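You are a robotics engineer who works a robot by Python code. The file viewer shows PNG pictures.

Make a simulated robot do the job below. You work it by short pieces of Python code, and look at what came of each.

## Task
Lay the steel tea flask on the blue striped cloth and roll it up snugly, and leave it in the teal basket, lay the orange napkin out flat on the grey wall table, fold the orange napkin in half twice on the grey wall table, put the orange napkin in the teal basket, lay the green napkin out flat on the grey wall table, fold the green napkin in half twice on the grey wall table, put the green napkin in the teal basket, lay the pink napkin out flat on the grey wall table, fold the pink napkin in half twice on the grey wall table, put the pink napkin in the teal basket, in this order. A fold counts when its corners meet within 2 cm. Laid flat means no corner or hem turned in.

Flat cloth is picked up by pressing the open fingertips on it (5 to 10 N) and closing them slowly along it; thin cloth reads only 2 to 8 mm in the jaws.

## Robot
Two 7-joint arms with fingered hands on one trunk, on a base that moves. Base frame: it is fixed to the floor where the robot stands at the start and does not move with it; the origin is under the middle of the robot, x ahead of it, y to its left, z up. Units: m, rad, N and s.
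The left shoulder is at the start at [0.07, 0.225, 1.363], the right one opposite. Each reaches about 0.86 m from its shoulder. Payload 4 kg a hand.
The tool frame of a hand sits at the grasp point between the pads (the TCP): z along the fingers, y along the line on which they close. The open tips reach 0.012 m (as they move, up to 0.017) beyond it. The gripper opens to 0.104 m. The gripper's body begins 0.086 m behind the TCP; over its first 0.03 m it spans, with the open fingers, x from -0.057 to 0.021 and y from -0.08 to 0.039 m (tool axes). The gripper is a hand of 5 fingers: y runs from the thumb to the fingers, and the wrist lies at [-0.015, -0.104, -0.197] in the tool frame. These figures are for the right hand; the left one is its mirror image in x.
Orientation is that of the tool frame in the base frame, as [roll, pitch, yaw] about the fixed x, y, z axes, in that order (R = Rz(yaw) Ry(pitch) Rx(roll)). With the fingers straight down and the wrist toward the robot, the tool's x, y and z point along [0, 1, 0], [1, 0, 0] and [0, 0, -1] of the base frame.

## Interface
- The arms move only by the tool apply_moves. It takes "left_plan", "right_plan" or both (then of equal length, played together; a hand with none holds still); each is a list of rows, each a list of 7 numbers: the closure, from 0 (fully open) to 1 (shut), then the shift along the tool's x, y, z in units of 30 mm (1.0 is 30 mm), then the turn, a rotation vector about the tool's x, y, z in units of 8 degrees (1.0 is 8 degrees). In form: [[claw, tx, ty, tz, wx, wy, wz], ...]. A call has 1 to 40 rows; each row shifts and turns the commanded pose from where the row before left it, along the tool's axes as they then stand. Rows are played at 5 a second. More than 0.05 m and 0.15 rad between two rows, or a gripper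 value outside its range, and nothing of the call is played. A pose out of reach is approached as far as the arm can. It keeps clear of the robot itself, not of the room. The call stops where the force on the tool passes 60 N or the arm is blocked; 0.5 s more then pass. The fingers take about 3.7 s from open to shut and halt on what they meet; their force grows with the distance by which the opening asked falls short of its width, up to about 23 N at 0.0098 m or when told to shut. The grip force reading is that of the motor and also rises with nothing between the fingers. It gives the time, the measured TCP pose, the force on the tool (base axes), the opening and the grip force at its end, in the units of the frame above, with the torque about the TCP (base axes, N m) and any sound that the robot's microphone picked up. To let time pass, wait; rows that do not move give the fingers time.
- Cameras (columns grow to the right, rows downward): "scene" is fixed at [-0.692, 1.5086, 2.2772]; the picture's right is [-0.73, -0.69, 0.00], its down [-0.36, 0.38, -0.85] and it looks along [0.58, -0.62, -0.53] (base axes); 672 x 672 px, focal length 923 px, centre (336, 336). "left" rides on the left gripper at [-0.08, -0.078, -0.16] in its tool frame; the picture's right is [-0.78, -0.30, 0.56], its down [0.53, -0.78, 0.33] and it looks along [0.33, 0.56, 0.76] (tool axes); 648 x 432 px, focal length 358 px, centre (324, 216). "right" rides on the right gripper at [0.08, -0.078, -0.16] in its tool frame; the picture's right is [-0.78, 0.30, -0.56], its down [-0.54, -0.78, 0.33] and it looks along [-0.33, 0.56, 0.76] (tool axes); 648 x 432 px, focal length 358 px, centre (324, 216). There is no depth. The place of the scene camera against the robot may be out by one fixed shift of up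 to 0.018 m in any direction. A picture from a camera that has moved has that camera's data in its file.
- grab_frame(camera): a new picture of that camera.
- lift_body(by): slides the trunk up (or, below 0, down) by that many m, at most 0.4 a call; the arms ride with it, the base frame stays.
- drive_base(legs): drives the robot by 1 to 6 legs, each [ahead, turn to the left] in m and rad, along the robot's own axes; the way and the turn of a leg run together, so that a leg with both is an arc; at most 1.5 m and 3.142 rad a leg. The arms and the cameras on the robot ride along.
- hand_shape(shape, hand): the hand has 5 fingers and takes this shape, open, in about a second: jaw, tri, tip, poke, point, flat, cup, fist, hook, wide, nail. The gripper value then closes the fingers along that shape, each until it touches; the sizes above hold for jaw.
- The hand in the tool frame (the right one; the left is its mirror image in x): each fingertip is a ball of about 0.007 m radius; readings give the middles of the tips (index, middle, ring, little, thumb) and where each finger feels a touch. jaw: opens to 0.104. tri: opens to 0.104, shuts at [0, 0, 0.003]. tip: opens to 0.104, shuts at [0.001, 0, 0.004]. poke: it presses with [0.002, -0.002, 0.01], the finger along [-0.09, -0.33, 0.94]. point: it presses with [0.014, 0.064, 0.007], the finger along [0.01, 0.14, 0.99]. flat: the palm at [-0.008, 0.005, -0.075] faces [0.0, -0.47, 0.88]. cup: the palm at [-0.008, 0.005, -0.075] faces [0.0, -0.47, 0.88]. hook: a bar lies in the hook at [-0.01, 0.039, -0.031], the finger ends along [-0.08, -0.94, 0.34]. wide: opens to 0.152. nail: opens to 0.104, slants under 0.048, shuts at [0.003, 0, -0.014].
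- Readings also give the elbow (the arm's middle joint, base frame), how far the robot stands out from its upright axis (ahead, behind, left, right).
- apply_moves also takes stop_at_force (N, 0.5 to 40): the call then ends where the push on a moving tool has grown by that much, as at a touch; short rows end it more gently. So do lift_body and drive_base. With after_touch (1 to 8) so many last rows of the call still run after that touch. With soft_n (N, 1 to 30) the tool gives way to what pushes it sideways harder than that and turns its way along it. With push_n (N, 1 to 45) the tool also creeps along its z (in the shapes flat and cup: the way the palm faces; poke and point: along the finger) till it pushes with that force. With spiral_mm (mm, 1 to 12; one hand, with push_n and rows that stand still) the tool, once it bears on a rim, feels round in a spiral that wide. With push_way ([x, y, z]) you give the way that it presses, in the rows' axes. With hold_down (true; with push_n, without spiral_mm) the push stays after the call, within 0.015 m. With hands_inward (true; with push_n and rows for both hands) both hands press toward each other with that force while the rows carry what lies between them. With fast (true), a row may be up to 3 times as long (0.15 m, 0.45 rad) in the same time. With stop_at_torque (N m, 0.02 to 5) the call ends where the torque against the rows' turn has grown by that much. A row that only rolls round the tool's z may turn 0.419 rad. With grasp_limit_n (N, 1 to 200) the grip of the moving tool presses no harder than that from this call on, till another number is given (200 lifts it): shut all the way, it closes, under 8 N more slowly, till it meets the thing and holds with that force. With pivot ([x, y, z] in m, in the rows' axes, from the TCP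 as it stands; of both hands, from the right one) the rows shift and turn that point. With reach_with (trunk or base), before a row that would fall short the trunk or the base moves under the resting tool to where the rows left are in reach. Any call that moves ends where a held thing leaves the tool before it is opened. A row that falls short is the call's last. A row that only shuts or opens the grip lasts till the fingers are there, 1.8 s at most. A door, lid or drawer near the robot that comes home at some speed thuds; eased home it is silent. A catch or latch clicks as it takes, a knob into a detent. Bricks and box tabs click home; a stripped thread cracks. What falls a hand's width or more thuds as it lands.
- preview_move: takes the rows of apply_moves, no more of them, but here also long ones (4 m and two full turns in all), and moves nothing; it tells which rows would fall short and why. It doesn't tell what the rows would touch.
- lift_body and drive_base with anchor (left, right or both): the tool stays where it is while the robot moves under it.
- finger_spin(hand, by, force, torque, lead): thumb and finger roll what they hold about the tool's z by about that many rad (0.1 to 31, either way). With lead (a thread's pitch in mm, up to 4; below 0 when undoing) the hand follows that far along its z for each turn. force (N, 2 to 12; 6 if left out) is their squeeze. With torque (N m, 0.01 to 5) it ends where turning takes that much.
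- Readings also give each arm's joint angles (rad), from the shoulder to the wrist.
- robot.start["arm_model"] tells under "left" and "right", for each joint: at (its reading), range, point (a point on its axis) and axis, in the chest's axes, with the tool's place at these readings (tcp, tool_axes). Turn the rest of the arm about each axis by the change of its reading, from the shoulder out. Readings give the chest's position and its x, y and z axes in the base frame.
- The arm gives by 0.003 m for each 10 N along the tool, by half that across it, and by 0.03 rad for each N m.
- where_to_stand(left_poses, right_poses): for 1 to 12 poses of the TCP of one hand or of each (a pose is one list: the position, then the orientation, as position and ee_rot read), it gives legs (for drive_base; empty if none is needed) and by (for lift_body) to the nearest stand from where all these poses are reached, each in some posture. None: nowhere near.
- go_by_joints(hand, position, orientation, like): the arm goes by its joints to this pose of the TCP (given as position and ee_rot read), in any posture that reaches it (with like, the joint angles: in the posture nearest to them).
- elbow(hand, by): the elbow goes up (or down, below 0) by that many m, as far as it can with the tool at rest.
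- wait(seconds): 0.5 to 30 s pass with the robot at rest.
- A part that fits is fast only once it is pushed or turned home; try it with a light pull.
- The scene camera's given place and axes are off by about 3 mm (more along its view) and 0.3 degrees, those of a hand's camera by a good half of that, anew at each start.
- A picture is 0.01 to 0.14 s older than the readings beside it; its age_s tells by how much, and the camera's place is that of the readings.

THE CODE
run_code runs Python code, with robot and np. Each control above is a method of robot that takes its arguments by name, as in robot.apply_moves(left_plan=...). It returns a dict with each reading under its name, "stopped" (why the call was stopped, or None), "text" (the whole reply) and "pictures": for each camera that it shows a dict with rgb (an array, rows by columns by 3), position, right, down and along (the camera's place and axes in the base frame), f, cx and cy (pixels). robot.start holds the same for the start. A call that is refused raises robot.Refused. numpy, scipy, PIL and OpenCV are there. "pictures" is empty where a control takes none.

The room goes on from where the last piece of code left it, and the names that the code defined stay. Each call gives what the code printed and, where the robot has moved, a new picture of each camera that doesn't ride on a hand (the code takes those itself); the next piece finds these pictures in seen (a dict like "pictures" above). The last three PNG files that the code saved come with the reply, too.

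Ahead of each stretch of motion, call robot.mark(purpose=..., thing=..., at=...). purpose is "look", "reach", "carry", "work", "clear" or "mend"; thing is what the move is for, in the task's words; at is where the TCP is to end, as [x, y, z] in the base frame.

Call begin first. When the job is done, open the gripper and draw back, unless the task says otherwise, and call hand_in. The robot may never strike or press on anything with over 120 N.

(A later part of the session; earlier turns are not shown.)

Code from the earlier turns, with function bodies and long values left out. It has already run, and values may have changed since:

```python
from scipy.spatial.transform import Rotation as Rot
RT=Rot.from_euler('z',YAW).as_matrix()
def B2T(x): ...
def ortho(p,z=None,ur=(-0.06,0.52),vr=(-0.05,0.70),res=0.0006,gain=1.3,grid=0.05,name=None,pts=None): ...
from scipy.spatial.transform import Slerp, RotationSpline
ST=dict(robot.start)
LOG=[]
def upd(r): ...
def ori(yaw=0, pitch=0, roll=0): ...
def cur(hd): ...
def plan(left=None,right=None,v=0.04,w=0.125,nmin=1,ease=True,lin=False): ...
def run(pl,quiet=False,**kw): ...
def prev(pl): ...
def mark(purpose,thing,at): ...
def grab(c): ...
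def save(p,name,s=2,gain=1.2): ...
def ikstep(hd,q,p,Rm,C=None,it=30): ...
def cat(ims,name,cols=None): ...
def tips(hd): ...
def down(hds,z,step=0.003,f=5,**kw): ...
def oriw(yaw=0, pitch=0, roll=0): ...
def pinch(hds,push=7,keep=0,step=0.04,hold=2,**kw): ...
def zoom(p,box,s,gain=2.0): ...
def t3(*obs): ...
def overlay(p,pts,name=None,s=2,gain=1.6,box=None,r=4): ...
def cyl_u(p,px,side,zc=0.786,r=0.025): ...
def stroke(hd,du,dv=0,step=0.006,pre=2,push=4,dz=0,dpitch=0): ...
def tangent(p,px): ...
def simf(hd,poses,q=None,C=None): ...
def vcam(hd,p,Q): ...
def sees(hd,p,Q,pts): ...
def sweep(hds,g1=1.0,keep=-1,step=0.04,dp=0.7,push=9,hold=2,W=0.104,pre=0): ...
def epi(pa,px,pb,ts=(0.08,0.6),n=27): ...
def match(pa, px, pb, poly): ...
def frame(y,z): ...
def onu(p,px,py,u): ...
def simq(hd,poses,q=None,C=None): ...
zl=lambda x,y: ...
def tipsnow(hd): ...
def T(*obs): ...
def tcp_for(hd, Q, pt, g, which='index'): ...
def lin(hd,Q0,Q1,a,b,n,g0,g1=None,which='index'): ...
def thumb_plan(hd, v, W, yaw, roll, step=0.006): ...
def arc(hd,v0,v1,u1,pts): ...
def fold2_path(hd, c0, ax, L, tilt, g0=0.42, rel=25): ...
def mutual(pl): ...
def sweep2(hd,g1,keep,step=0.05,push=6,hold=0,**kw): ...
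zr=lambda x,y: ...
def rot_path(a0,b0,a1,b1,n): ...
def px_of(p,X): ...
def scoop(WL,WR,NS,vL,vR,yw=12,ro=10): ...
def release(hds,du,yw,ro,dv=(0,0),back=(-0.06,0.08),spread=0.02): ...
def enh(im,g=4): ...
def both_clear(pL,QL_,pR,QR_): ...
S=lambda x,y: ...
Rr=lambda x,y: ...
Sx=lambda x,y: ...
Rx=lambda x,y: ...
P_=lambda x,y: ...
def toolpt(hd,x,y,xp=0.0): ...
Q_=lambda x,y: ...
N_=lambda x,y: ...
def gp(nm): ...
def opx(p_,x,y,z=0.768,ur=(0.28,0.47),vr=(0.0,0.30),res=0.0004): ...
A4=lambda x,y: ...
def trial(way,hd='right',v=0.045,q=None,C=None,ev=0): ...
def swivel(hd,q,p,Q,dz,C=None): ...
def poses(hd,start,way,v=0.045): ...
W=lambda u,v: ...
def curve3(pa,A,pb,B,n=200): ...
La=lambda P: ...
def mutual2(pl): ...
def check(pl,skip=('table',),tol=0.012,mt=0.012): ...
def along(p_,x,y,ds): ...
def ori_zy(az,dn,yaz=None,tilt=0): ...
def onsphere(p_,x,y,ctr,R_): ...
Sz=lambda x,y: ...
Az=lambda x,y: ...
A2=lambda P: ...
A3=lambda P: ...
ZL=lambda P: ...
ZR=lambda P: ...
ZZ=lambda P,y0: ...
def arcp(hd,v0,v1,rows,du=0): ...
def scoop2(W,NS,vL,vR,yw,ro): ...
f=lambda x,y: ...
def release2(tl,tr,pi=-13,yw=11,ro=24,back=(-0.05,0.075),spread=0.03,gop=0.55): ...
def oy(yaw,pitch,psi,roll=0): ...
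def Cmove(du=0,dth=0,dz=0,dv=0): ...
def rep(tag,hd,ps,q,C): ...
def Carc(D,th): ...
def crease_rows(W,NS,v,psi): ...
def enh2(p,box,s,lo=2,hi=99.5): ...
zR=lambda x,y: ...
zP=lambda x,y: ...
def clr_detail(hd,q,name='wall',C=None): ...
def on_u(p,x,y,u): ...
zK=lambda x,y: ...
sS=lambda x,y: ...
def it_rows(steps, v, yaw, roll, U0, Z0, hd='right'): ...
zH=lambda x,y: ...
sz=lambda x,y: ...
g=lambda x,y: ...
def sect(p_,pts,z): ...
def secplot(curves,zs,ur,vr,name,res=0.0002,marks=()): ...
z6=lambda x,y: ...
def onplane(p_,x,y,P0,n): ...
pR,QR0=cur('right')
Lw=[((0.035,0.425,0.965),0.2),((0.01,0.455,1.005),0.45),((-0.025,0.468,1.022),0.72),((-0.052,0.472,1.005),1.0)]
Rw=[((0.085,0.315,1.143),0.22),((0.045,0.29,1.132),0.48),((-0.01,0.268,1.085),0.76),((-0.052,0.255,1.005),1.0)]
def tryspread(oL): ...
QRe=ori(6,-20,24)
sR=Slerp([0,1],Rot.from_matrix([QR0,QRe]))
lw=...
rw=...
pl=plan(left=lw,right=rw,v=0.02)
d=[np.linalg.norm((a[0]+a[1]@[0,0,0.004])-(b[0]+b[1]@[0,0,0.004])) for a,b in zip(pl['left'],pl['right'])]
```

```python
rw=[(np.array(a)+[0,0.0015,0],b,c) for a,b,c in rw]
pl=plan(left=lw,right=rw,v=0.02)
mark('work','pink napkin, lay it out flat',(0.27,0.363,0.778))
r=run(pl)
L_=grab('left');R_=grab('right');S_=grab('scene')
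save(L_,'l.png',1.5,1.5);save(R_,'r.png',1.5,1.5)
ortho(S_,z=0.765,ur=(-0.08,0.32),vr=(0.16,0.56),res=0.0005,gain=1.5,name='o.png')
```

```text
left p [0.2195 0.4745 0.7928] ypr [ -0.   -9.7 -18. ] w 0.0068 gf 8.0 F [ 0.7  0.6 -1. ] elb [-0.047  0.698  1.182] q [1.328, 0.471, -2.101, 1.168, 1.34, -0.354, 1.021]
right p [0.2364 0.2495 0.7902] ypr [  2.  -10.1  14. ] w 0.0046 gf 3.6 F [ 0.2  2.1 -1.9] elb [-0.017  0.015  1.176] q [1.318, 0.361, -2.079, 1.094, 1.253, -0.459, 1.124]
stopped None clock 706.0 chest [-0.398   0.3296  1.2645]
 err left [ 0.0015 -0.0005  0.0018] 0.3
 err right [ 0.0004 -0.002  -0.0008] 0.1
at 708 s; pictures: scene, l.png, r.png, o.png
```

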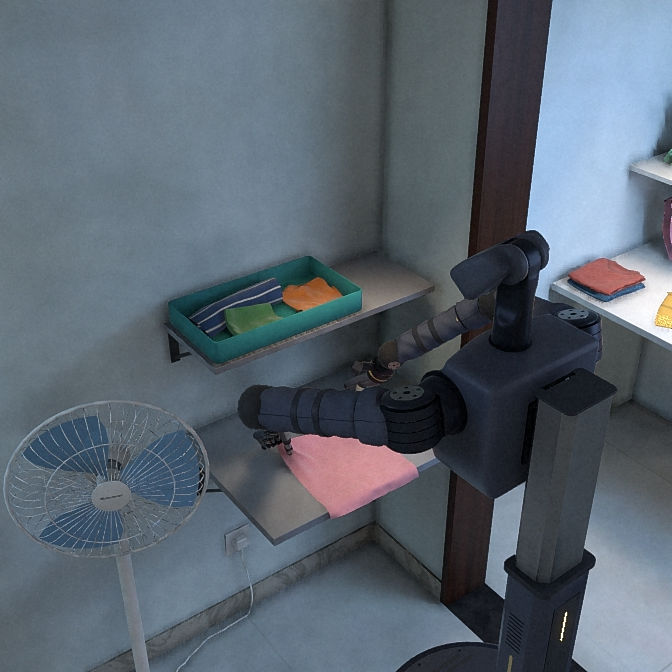

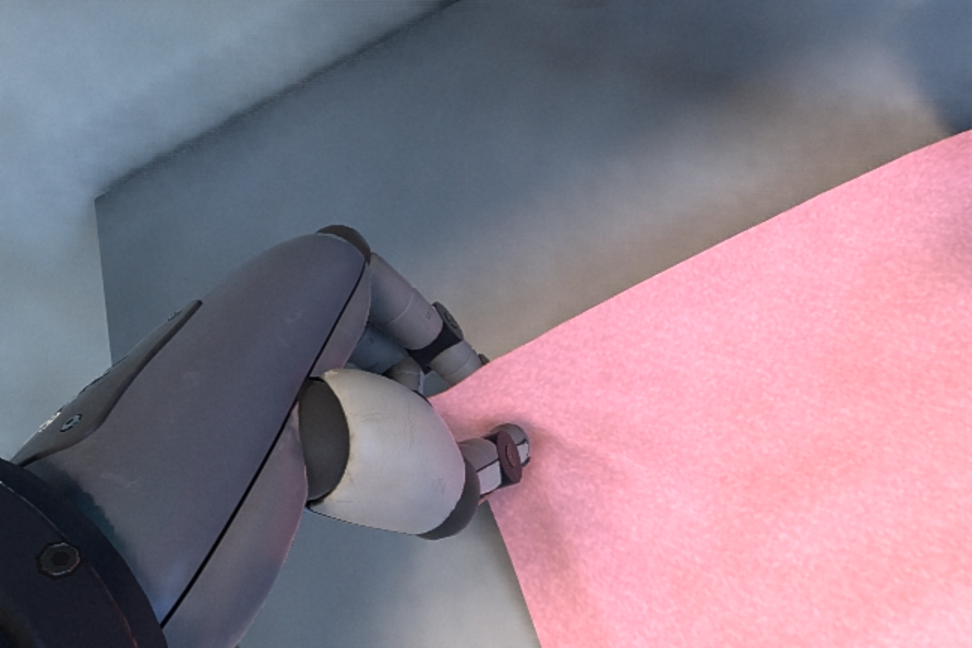

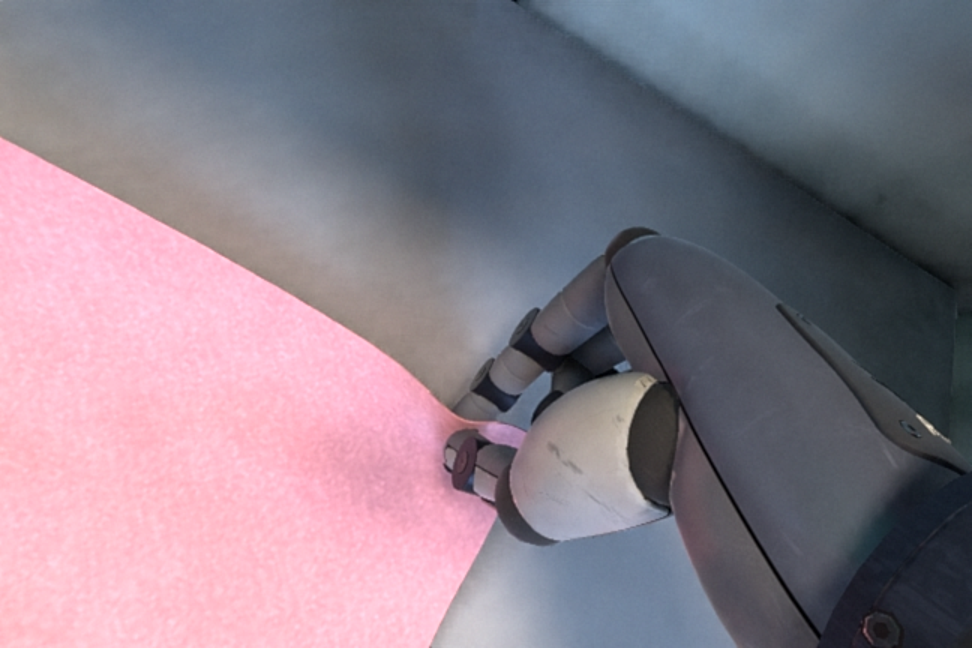

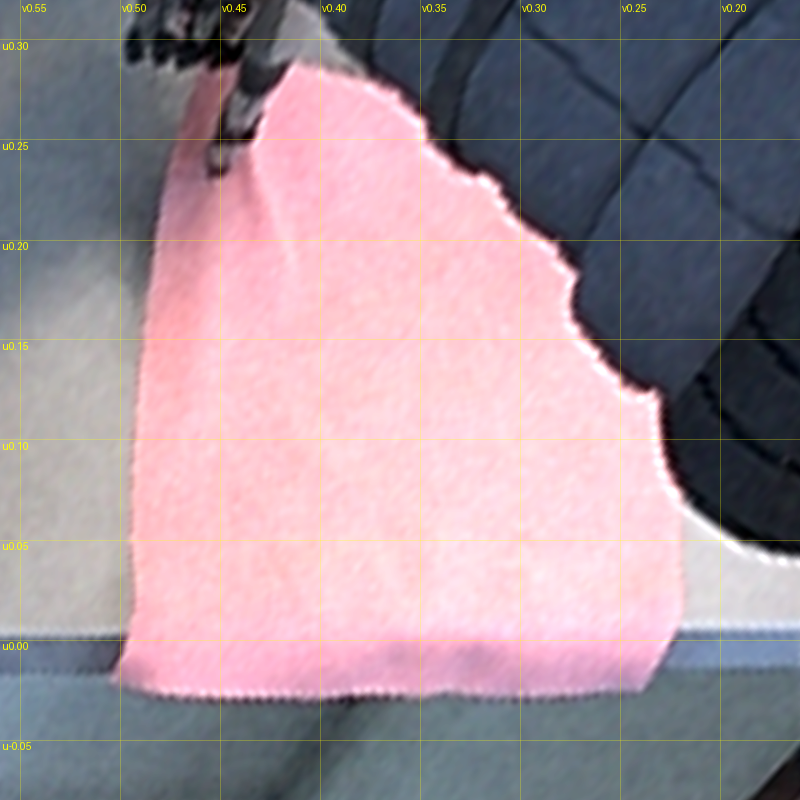

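```python
def release3(tl,tr,ends,n0=3,pi=-10,yw=2,ro=14,gop=0.55,nb=6):
    pl={}
    for hd,s,a,e in (('left',1,tl,ends[0]),('right',-1,tr,ends[1])):
        p,Qc=cur(hd);t=tips(hd)[4];Q1=ori(-yw*s,pi,-ro*s)
        a=np.array(a,float);b=a+[0.001,0,0.001];c=a+[0.003,0.002*s,0.02]
        x=lin(hd,Qc,Q1,t,a,n0,1,1,'thumb');x.append((x[-1][0],Q1,0.88));a0=x[-1][0]+Q1@[0,-0.0132,0.0036]
        x+=lin(hd,Q1,Q1,a0,b,4,0.88,0.66,'thumb')+lin(hd,Q1,Q1,b,c,2,0.66,gop,'thumb')
        p0=x[-1][0];sl=Slerp([0,1],Rot.from_matrix([Q1,e[1]]));st=np.ones(nb);st[0]=st[-1]=0.5
        for k in np.cumsum(st)/st.sum():
            x.append((p0+(np.array(e[0])-p0)*np.array([k,k,1-(1-k)**3]),sl(k).as_matrix(),gop+(0.5-gop)*k))
        pl[hd]=x
    return pl
pl=release3((0.2555,0.4705,0.778),(0.272,0.2520,0.778),[((0.03,0.478,0.845),ori(-10,-6,-10)),((0.03,0.242,0.845),ori(10,-6,10))],n0=5,nb=8)
d=[np.linalg.norm((a[0]+a[1]@[0,0,0.004])-(b[0]+b[1]@[0,0,0.004])) for a,b in zip(pl['left'],pl['right'])];print(np.round(d,3),tips('left')[4],tips('right')[4])
for a in pl['left']:
    y=0.052*(1-a[2])+0.007;print(round(a[2],2),'idx',(a[0]+a[1]@[0,y,0.0036]).round(4),'th',(a[0]+a[1]@[0,-y,0.0036]).round(4))
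check(pl);prev(pl)
```

```text
[0.223 0.222 0.221 0.219 0.218 0.218 0.217 0.217 0.216 0.215 0.217 0.218
 0.219 0.222 0.224 0.226 0.229 0.231 0.234 0.235] [0.2125 0.4744 0.7915] [0.2265 0.249  0.7898]
1.0 idx [0.2349 0.4728 0.7866] th [0.2211 0.4736 0.7888]
1.0 idx [0.2435 0.472  0.7838] th [0.2297 0.4728 0.7861]
1.0 idx [0.2521 0.4711 0.7811] th [0.2383 0.4721 0.7834]
1.0 idx [0.2607 0.4703 0.7784] th [0.2469 0.4713 0.7807]
1.0 idx [0.2693 0.4694 0.7756] th [0.2555 0.4705 0.778 ]
0.88 idx [0.2754 0.469  0.7746] th [0.2494 0.471  0.7791]
0.82 idx [0.2828 0.4684 0.7736] th [0.2512 0.4709 0.779 ]
0.77 idx [0.2902 0.4678 0.7726] th [0.253  0.4707 0.779 ]
0.72 idx [0.2976 0.4673 0.7717] th [0.2547 0.4706 0.779 ]
0.66 idx [0.305  0.4667 0.7707] th [0.2565 0.4705 0.779 ]
0.6 idx [0.3116 0.4673 0.7792] th [0.2575 0.4715 0.7885]
0.55 idx [0.3183 0.4679 0.7878] th [0.2585 0.4725 0.798 ]
0.55 idx [0.2999 0.4681 0.7976] th [0.2398 0.4733 0.8076]
0.54 idx [0.2633 0.4686 0.8132] th [0.2025 0.4749 0.8227]
0.53 idx [0.2267 0.4691 0.8241] th [0.1651 0.4764 0.8331]
0.52 idx [0.1901 0.4696 0.8312] th [0.1278 0.478  0.8397]
0.52 idx [0.1534 0.4701 0.8353] th [0.0905 0.4796 0.8433]
0.51 idx [0.1168 0.4705 0.8372] th [0.0532 0.4813 0.8448]
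0.5 idx [0.0801 0.471  0.8379] th [0.0159 0.4829 0.845 ]
0.5 idx [0.0617 0.4712 0.8381] th [-0.0027  0.4837  0.8449]
left 20 err 0.0002 elb [-0.112  0.79   1.221] {'shelf': 0.029, 'basket': 0.052, 'table': -0.004, 'fan': 0.038} q [ 1.43  0.81 -2.19  2.04  0.44 -0.75  1.69] |q6|max 0.75
right 20 err 0.0002 elb [-0.062 -0.083  1.215] {'wall': 0.055, 'shelf': 0.02, 'table': -0.004} q [ 1.42  0.68 -2.18  2.05  0.42 -0.87  1.85] |q6|max 0.87
between arms 0.098
OK
20 rows: ['every row is in reach']
at 712 s; pictures: scene
```

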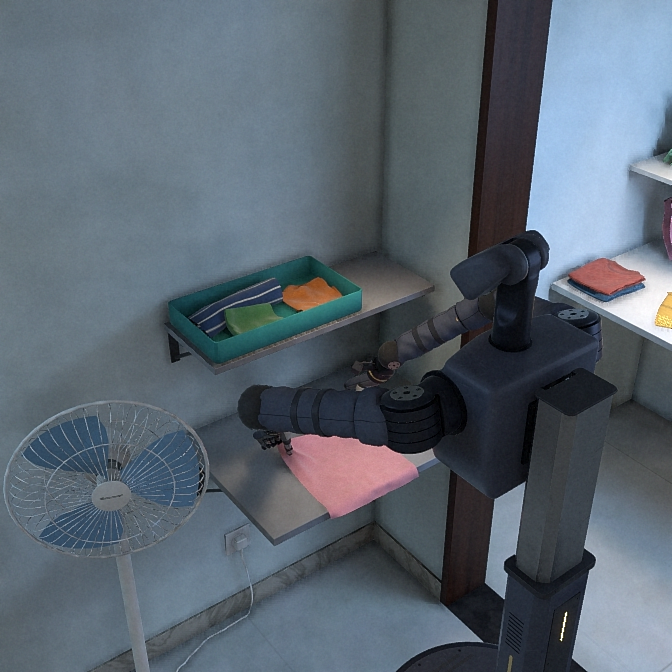

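```python
pl=release3((0.2555,0.4745,0.778),(0.271,0.2500,0.778),[((0.03,0.478,0.845),ori(-10,-6,-10)),((0.03,0.242,0.845),ori(10,-6,10))],n0=5,nb=8)
if check(pl):
    mark('work','pink napkin, lay it out flat',(0.27,0.362,0.778))
    r=run({h_:x[:6] for h_,x in pl.items()},quiet=True)
    mark('clear','pink napkin',(0.03,0.36,0.845))
    r=run({h_:x[6:] for h_,x in pl.items()})
    r=upd(robot.wait(seconds=1.5))
    L_=grab('left');R_=grab('right');S_=grab('scene');PL,PR=L_,R_
    save(L_,'l.png',1.5,1.3);save(R_,'r.png',1.5,1.3)
    cat([ortho(x,z=0.7615,ur=(-0.04,0.34),vr=(0.17,0.55),res=0.0006,gain=1.3) for x in (L_,R_,S_)],'o.png')
```

```text
left 20 err 0.0002 elb [-0.113  0.79   1.221] {'shelf': 0.029, 'basket': 0.052, 'table': -0.004, 'fan': 0.038} q [ 1.43  0.81 -2.18  2.04  0.44 -0.75  1.68] |q6|max 0.75
right 20 err 0.0002 elb [-0.062 -0.083  1.215] {'wall': 0.055, 'shelf': 0.021, 'table': -0.004} q [ 1.42  0.68 -2.18  2.05  0.42 -0.87  1.84] |q6|max 0.87
between arms 0.104
OK
left p [0.0304 0.4781 0.845 ] ypr [-10.3  -5.7 -10. ] w 0.0513 gf 0.0 F [ 1.4  0.5 -1. ] elb [-0.122  0.801  1.2  ] q [1.321, 0.862, -2.054, 2.061, 0.438, -0.803, 1.59]
right p [0.03   0.2428 0.8441] ypr [ 9.6 -5.9 10.3] w 0.0505 gf 0.1 F [ 0.7  1.8 -1. ] elb [-0.066 -0.092  1.198] q [1.349, 0.721, -2.103, 2.07, 0.396, -0.92, 1.798]
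stopped None clock 717.9 chest [-0.3975  0.3295  1.2652]
 err left [0.0004 0.0001 0.    ] 0.4
 err right [ 0.      0.0008 -0.0009] 0.5
at 719 s; pictures: scene, l.png, r.png, o.png
```

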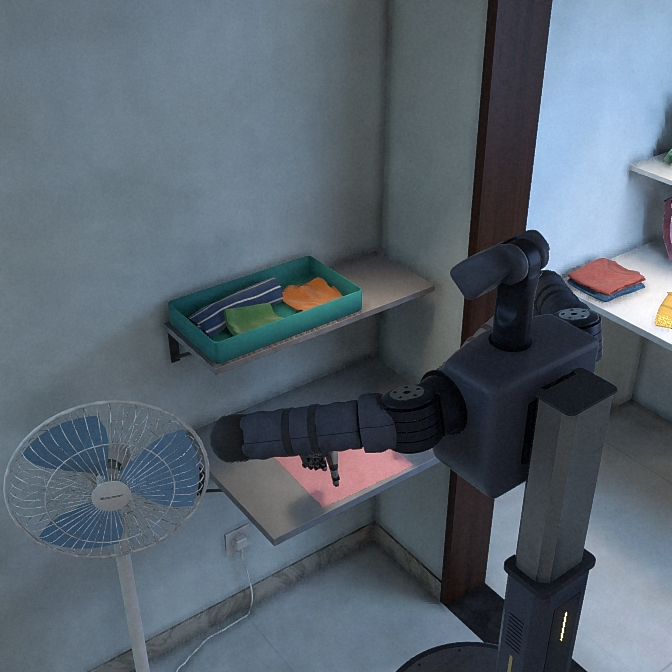

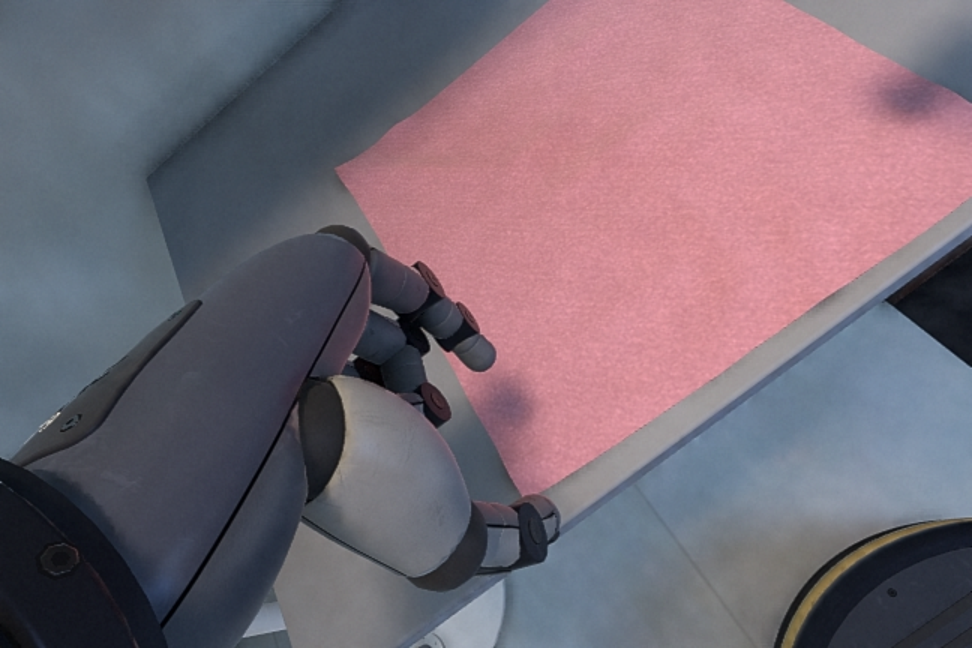

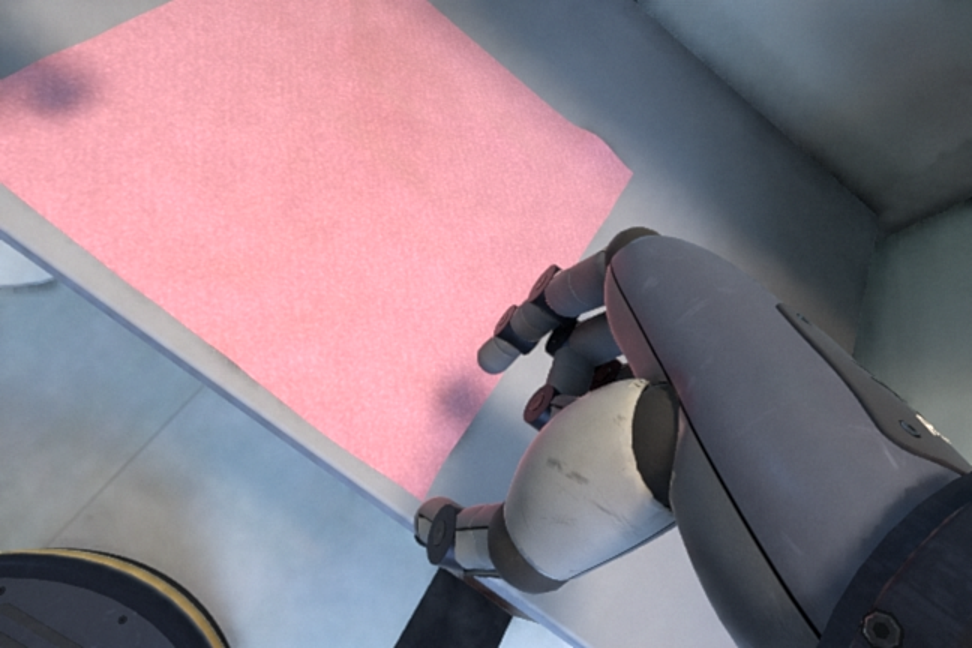

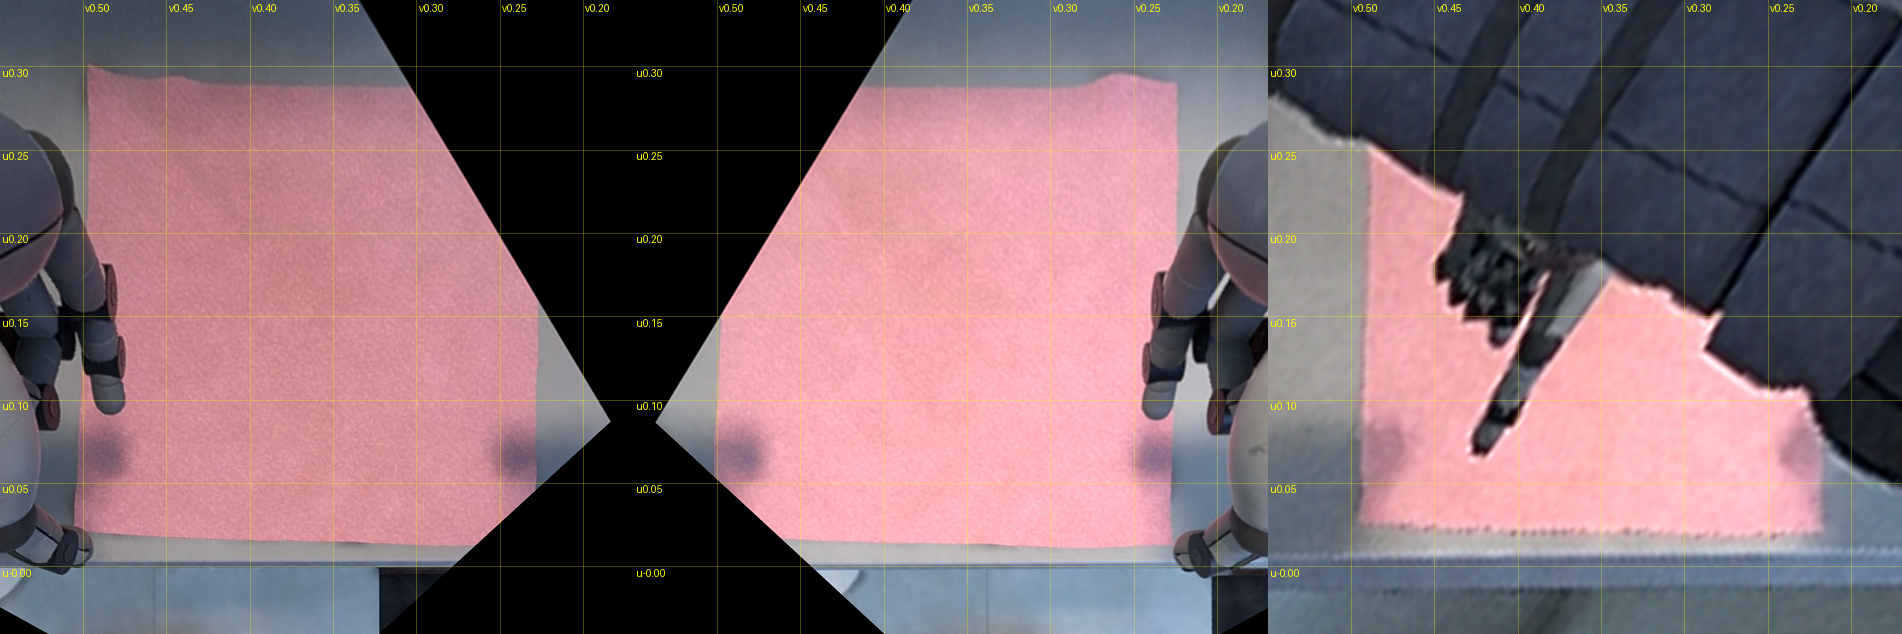

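```python
QIL,QIR=ori(-10,-6,-10),ori(10,-6,10)
aL=tcp_for('left',QIL,(0.0495,0.479,0.776),0.5);aR=tcp_for('right',QIR,(0.0415,0.253,0.776),0.5)
pl=plan(left=[(aL,QIL,0.5)],right=[(aR,QIR,0.5)],v=0.02)
if check(pl):
    mark('reach','near hem of the pink napkin',(aL+aR)/2)
    r=run(pl,quiet=True)
    r=down(['left','right'],aL[2]-0.009,f=6,quiet=True);print(r['stopped'],tips('left')[0],tips('right')[0])
    pl={}
    for hd,v1 in (('left',0.478),('right',0.252)):
        p,Q=cur(hd);t=tips(hd)[0];pl[hd]=[(p,Q,0.5)]*2+lin(hd,Q,Q,t,(0.003,v1,t[2]),7,0.5)
        pl[hd]=[(a[0]-(pl[hd][2][0]*0),a[1],a[2]) for a in pl[hd]]
    mark('work','pink napkin, slide its hem over the edge',(-0.028,0.365,0.775))
    r=run(pl,push_n=6);print(tips('left')[0],tips('right')[0])
    L_=grab('left');R_=grab('right')
    cat([ortho(x,z=0.7615,ur=(-0.06,0.32),vr=(0.17,0.55),res=0.0005,gain=1.3) for x in (L_,R_)],'o.png')
    save(L_,'l.png',1.2,1.3);save(R_,'r.png',1.2,1.3)
```

```text
left 5 err 0.0001 elb [-0.133  0.791  1.164] {'table': 0.005} q [ 1.17  0.82 -2.05  1.92  0.29 -0.72  1.65] |q6|max 0.78
right 5 err 0.0001 elb [-0.076 -0.077  1.156] {'table': 0.005} q [ 1.19  0.66 -2.11  1.95  0.25 -0.88  1.86] |q6|max 0.9
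between arms 0.11
OK
None [0.0495 0.4792 0.7677] [0.0414 0.2534 0.7693]
left p [-0.0277  0.4841  0.7752] ypr [ -9.8  -5.4 -10.1] w 0.0521 gf 0.1 F [1.  0.6 4.1] elb [-0.152  0.804  1.145] q [1.042, 0.881, -2.025, 2.033, 0.105, -0.819, 1.733]
right p [-0.0295  0.2452  0.7735] ypr [ 9.9 -6.1  9.9] w 0.049 gf 0.2 F [ 0.5  2.1 -0.3] elb [-0.086 -0.084  1.135] q [1.091, 0.691, -2.103, 2.03, 0.122, -0.981, 1.902]
stopped None clock 724.9 chest [-0.3981  0.3294  1.2659]
 err left [ 0.0011 -0.0006  0.0007] 0.3
 err right [-0.0007  0.     -0.0027] 0.2
[0.0039 0.4771 0.768 ] [0.001  0.2534 0.7666]
at 726 s; pictures: scene, o.png, l.png, r.png
```

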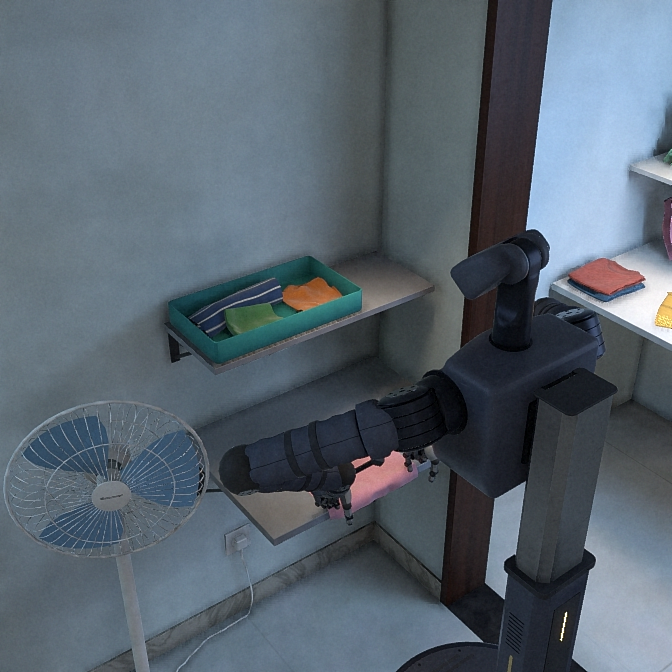

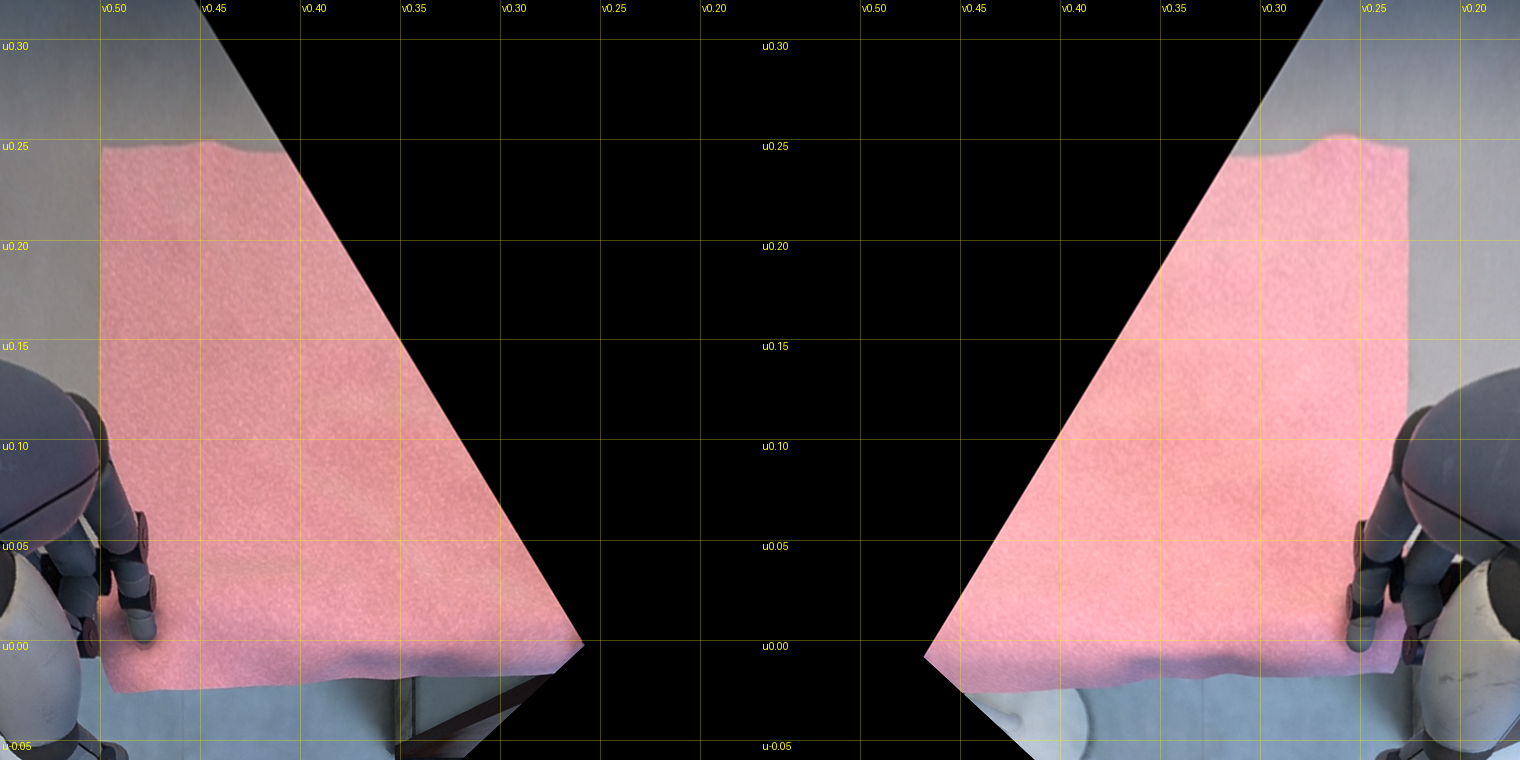

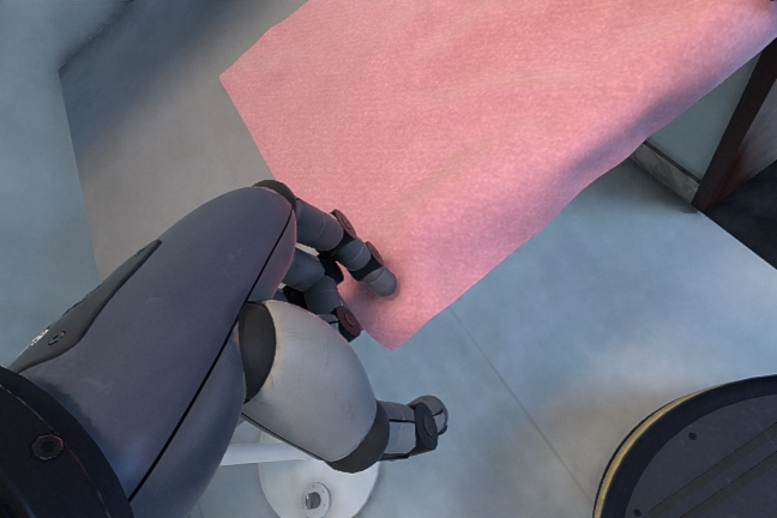

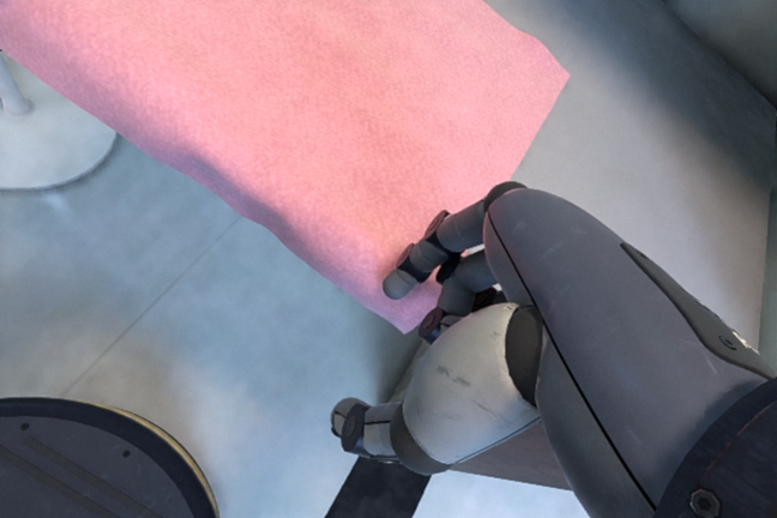

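```python
vL,vR=0.477,0.250
pl=scoop2([(-0.060,0.773,.48,12,0.008),(-0.04,0.722,.3,43,0.003)],[3,5],vL,vR,10,10)
if check(pl) and prev(pl):
    mark('reach','near corners of the pink napkin',(0.0,0.363,0.776))
    r=run(pl)
    for hd in ('left','right'): print(hd,tips(hd)[[0,4]])
    L_=grab('left');R_=grab('right')
    save(L_,'l.png',1.5,1.4);save(R_,'r.png',1.5,1.4)
```

```text
left 8 err 0.0 elb [-0.23   0.768  1.038] {'table': 0.007} q [ 0.5   0.74 -1.88  1.66 -1.22 -1.27  2.44] |q6|max 1.27
right 8 err 0.0 elb [-0.162 -0.048  1.025] {'table': 0.005} q [ 0.63  0.55 -2.1   1.65 -1.02 -1.5   2.39] |q6|max 1.5
between arms 0.108
OK
8 rows: ['every row is in reach']
left p [-0.0126  0.4808  0.7513] ypr [-10.3  42.6  -9.9] w 0.0718 gf 0.1 F [-0.1 -0.5  0. ] elb [-0.223  0.769  1.038] q [0.497, 0.745, -1.899, 1.672, -1.227, -1.286, 2.433]
right p [-0.0099  0.2462  0.7537] ypr [ 9.9 43.  10.1] w 0.0737 gf 0.0 F [-0.1  3.2  1.3] elb [-0.154 -0.046  1.025] q [0.632, 0.548, -2.115, 1.66, -1.019, -1.529, 2.398]
stopped None clock 728.6 chest [-0.398   0.3297  1.2654]
 err left [-0.0024  0.0003 -0.0024] 0.5
 err right [ 0.0003 -0.0003 -0.    ] 0.2
left [[ 0.022   0.4788  0.7766]
 [-0.0439  0.4804  0.7196]]
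right [[ 0.0251  0.2475  0.7795]
 [-0.0409  0.2465  0.7219]]
at 729 s; pictures: scene, l.png, r.png
```

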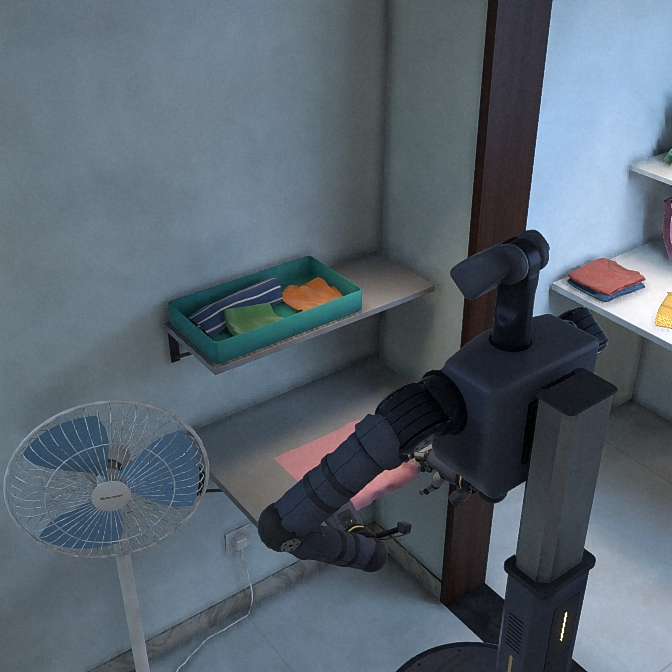

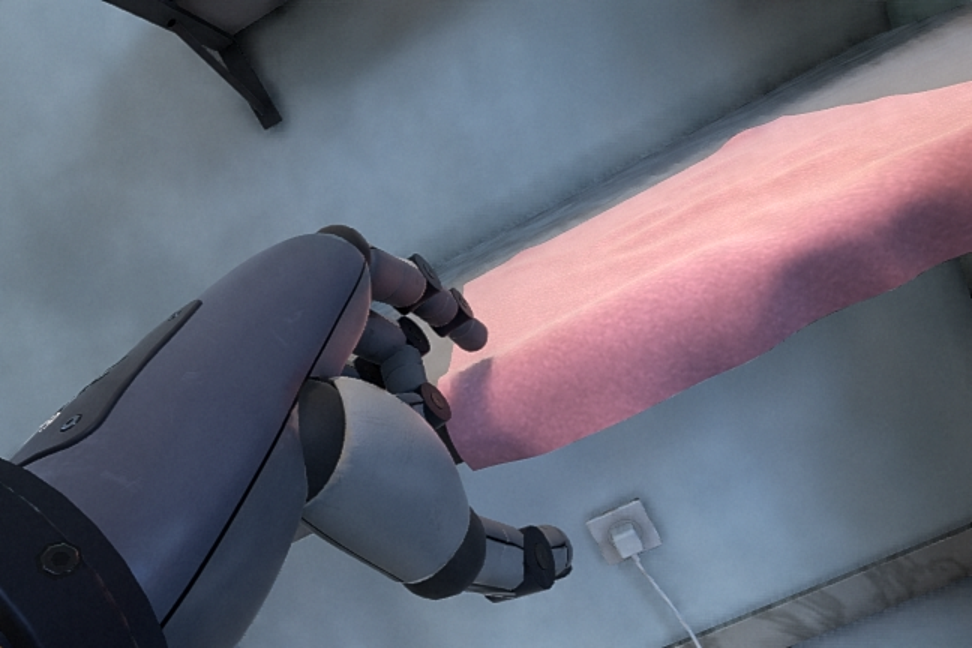

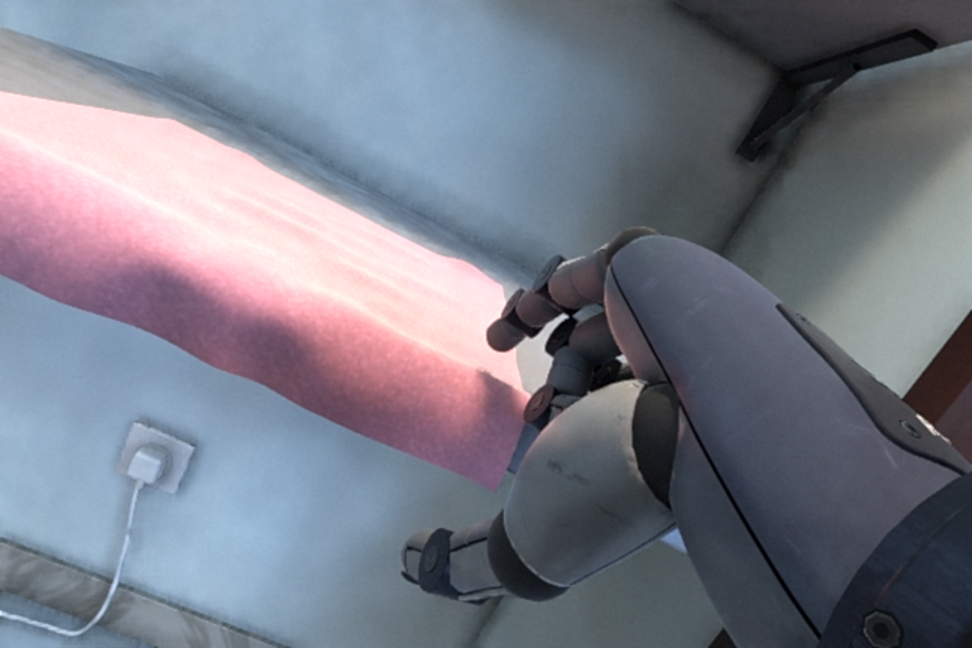

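```python
def on_v(p,x,y,v):
    o=B2T(p['position']);d=RT.T@(p['along']+p['right']*(x-p['cx'])/p['f']+p['down']*(y-p['cy'])/p['f']);return (o+d*(v-o[1])/d[1]).round(4)
print('left corner',on_v(L_,*f(473,471),0.4995),'right corner',on_v(R_,*f(497,490),0.2265))
for u in (-0.005,-0.01,-0.015,-0.02): print(u,[on_u(L_,*f(*x),u).round(3).tolist() for x in ((473,471),(540,457))],[on_u(R_,*f(*x),u).round(3).tolist() for x in ((497,490),(440,464))])
```

```text
left corner [-0.0079  0.4995  0.7367] right corner [-0.0099  0.2265  0.7331]
-0.005 [[-0.005, 0.5, 0.735], [-0.005, 0.475, 0.728]] [[-0.005, 0.225, 0.73], [-0.005, 0.249, 0.73]]
-0.01 [[-0.01, 0.499, 0.738], [-0.01, 0.474, 0.731]] [[-0.01, 0.226, 0.733], [-0.01, 0.25, 0.733]]
-0.015 [[-0.015, 0.497, 0.74], [-0.015, 0.473, 0.734]] [[-0.015, 0.228, 0.736], [-0.015, 0.251, 0.736]]
-0.02 [[-0.02, 0.496, 0.743], [-0.02, 0.473, 0.737]] [[-0.02, 0.23, 0.739], [-0.02, 0.252, 0.739]]
at 729 s; pictures: none, as the robot has not moved
```

```python
W2=[(0.005,0.7205,.30,52,0.001),(0.003,0.7275,.35,54,0),(-0.006,0.731,.43,55,0),(-0.0115,0.739,.53,55,0),(-0.0145,0.748,.62,55,0),(-0.0125,0.757,.70,55,0),(-0.006,0.7655,.77,54,0)]
pl=scoop2(W2,[4,2,3,3,2,2,2],0.476,0.250,10,10)
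if check(pl) and prev(pl):
    r=run(pl)
    for hd in ('left','right'): print(hd,tips(hd)[[0,4]])
    L_=grab('left');R_=grab('right')
    save(L_,'l.png',1.5,1.4);save(R_,'r.png',1.5,1.4)
```

```text
left 18 err 0.0001 elb [-0.228  0.757  1.029] {'table': 0.012} q [ 0.48  0.7  -1.87  1.61 -1.35 -1.42  2.48] |q6|max 1.45
right 18 err 0.0001 elb [-0.161 -0.036  1.018] {'table': 0.012} q [ 0.62  0.51 -2.1   1.59 -1.13 -1.65  2.42] |q6|max 1.67
between arms 0.095
OK
18 rows: ['every row is in reach']
left p [0.0027 0.4774 0.7825] ypr [ -9.6  53.5 -10.3] w 0.0226 gf 0.1 F [ 0.3  0.1 -2. ] elb [-0.226  0.759  1.028] q [0.471, 0.705, -1.868, 1.623, -1.351, -1.428, 2.466]
right p [0.0025 0.2483 0.7827] ypr [10.  54.1  9.9] w 0.0258 gf 0.6 F [-1.2  1.9  0.7] elb [-0.162 -0.039  1.015] q [0.592, 0.52, -2.077, 1.597, -1.168, -1.642, 2.403]
stopped None clock 732.7 chest [-0.398   0.3296  1.2656]
 err left [ 0.0001 -0.0002 -0.0002] 0.6
 err right [-0.0001 -0.0001  0.    ] 0.1
left [[ 0.016   0.4756  0.7953]
 [-0.0058  0.4756  0.765 ]]
right [[ 0.0164  0.2498  0.7958]
 [-0.0087  0.2496  0.7651]]
at 733 s; pictures: scene, l.png, r.png
```

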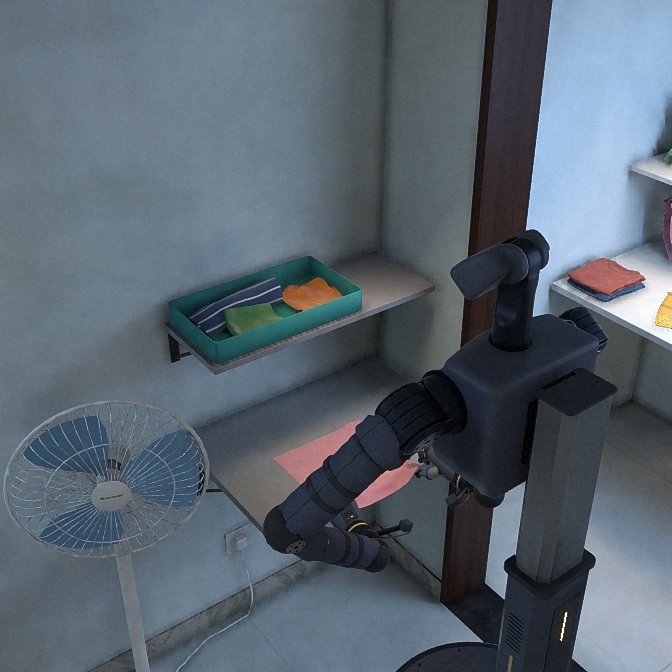

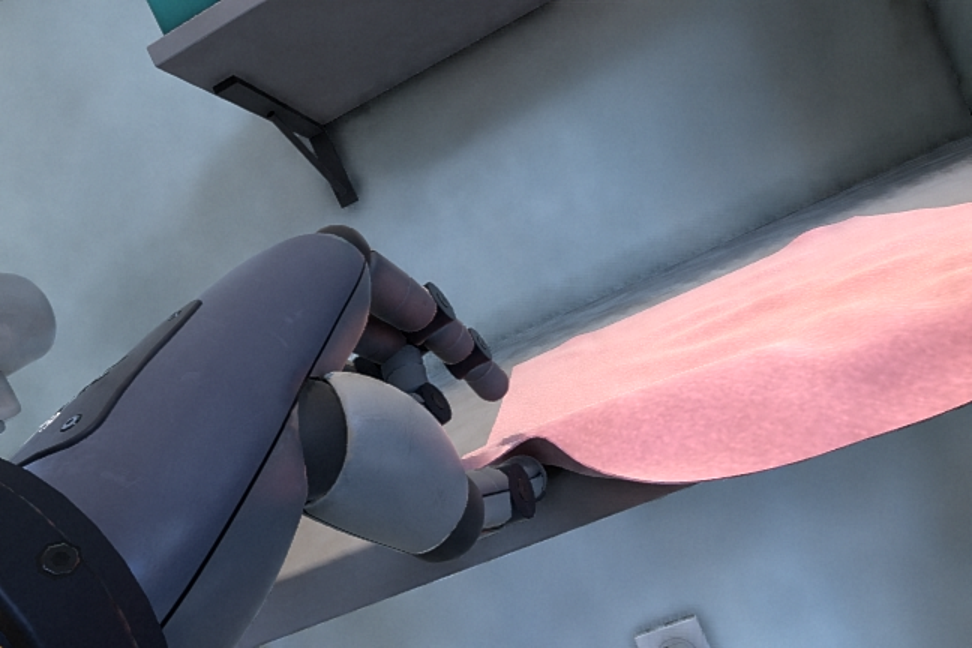

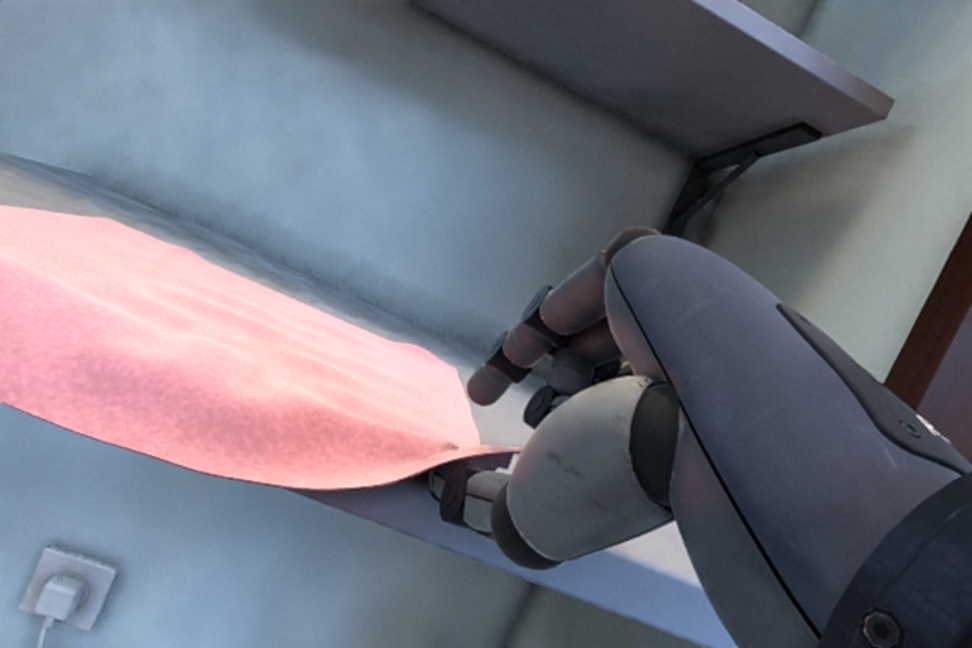

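```python
pl=scoop2([(-0.0045,0.768,1.0,53,0.0),(-0.0045,0.768,1.0,53,0.0)],[5,5],0.476,0.250,10,10)
r=run(pl)
for hd in ('left','right'): print(hd,tips(hd)[[0,4]],np.linalg.norm(tips(hd)[0]-tips(hd)[4]))
L_=grab('left');R_=grab('right')
cat([zoom(L_,(200,180,520,400),3,1.4),zoom(R_,(130,180,450,400),3,1.4)],'z.png')
```

```text
left p [-0.0031  0.4778  0.7756] ypr [-10.1  53.  -10. ] w 0.0 gf 8.5 F [ 1.8 -0.8 -1.2] elb [-0.227  0.757  1.026] q [0.461, 0.702, -1.873, 1.607, -1.358, -1.426, 2.473]
right p [-0.0032  0.2495  0.7758] ypr [10.3 53.  10.3] w 0.0 gf 7.8 F [-1.4  1.7  3.3] elb [-0.164 -0.038  1.013] q [0.579, 0.518, -2.079, 1.59, -1.166, -1.63, 2.414]
stopped None clock 735.6 chest [-0.398   0.3296  1.2656]
 err left [-0.0001  0.0007 -0.    ] 0.1
 err right [-0.0003  0.0006  0.0002] 0.4
left [[ 0.0033  0.476   0.7772]
 [-0.0045  0.4774  0.7673]] 0.01262497524750042
right [[ 0.0026  0.2512  0.7775]
 [-0.0042  0.2507  0.7671]] 0.012483589227461803
at 737 s; pictures: scene, z.png
```

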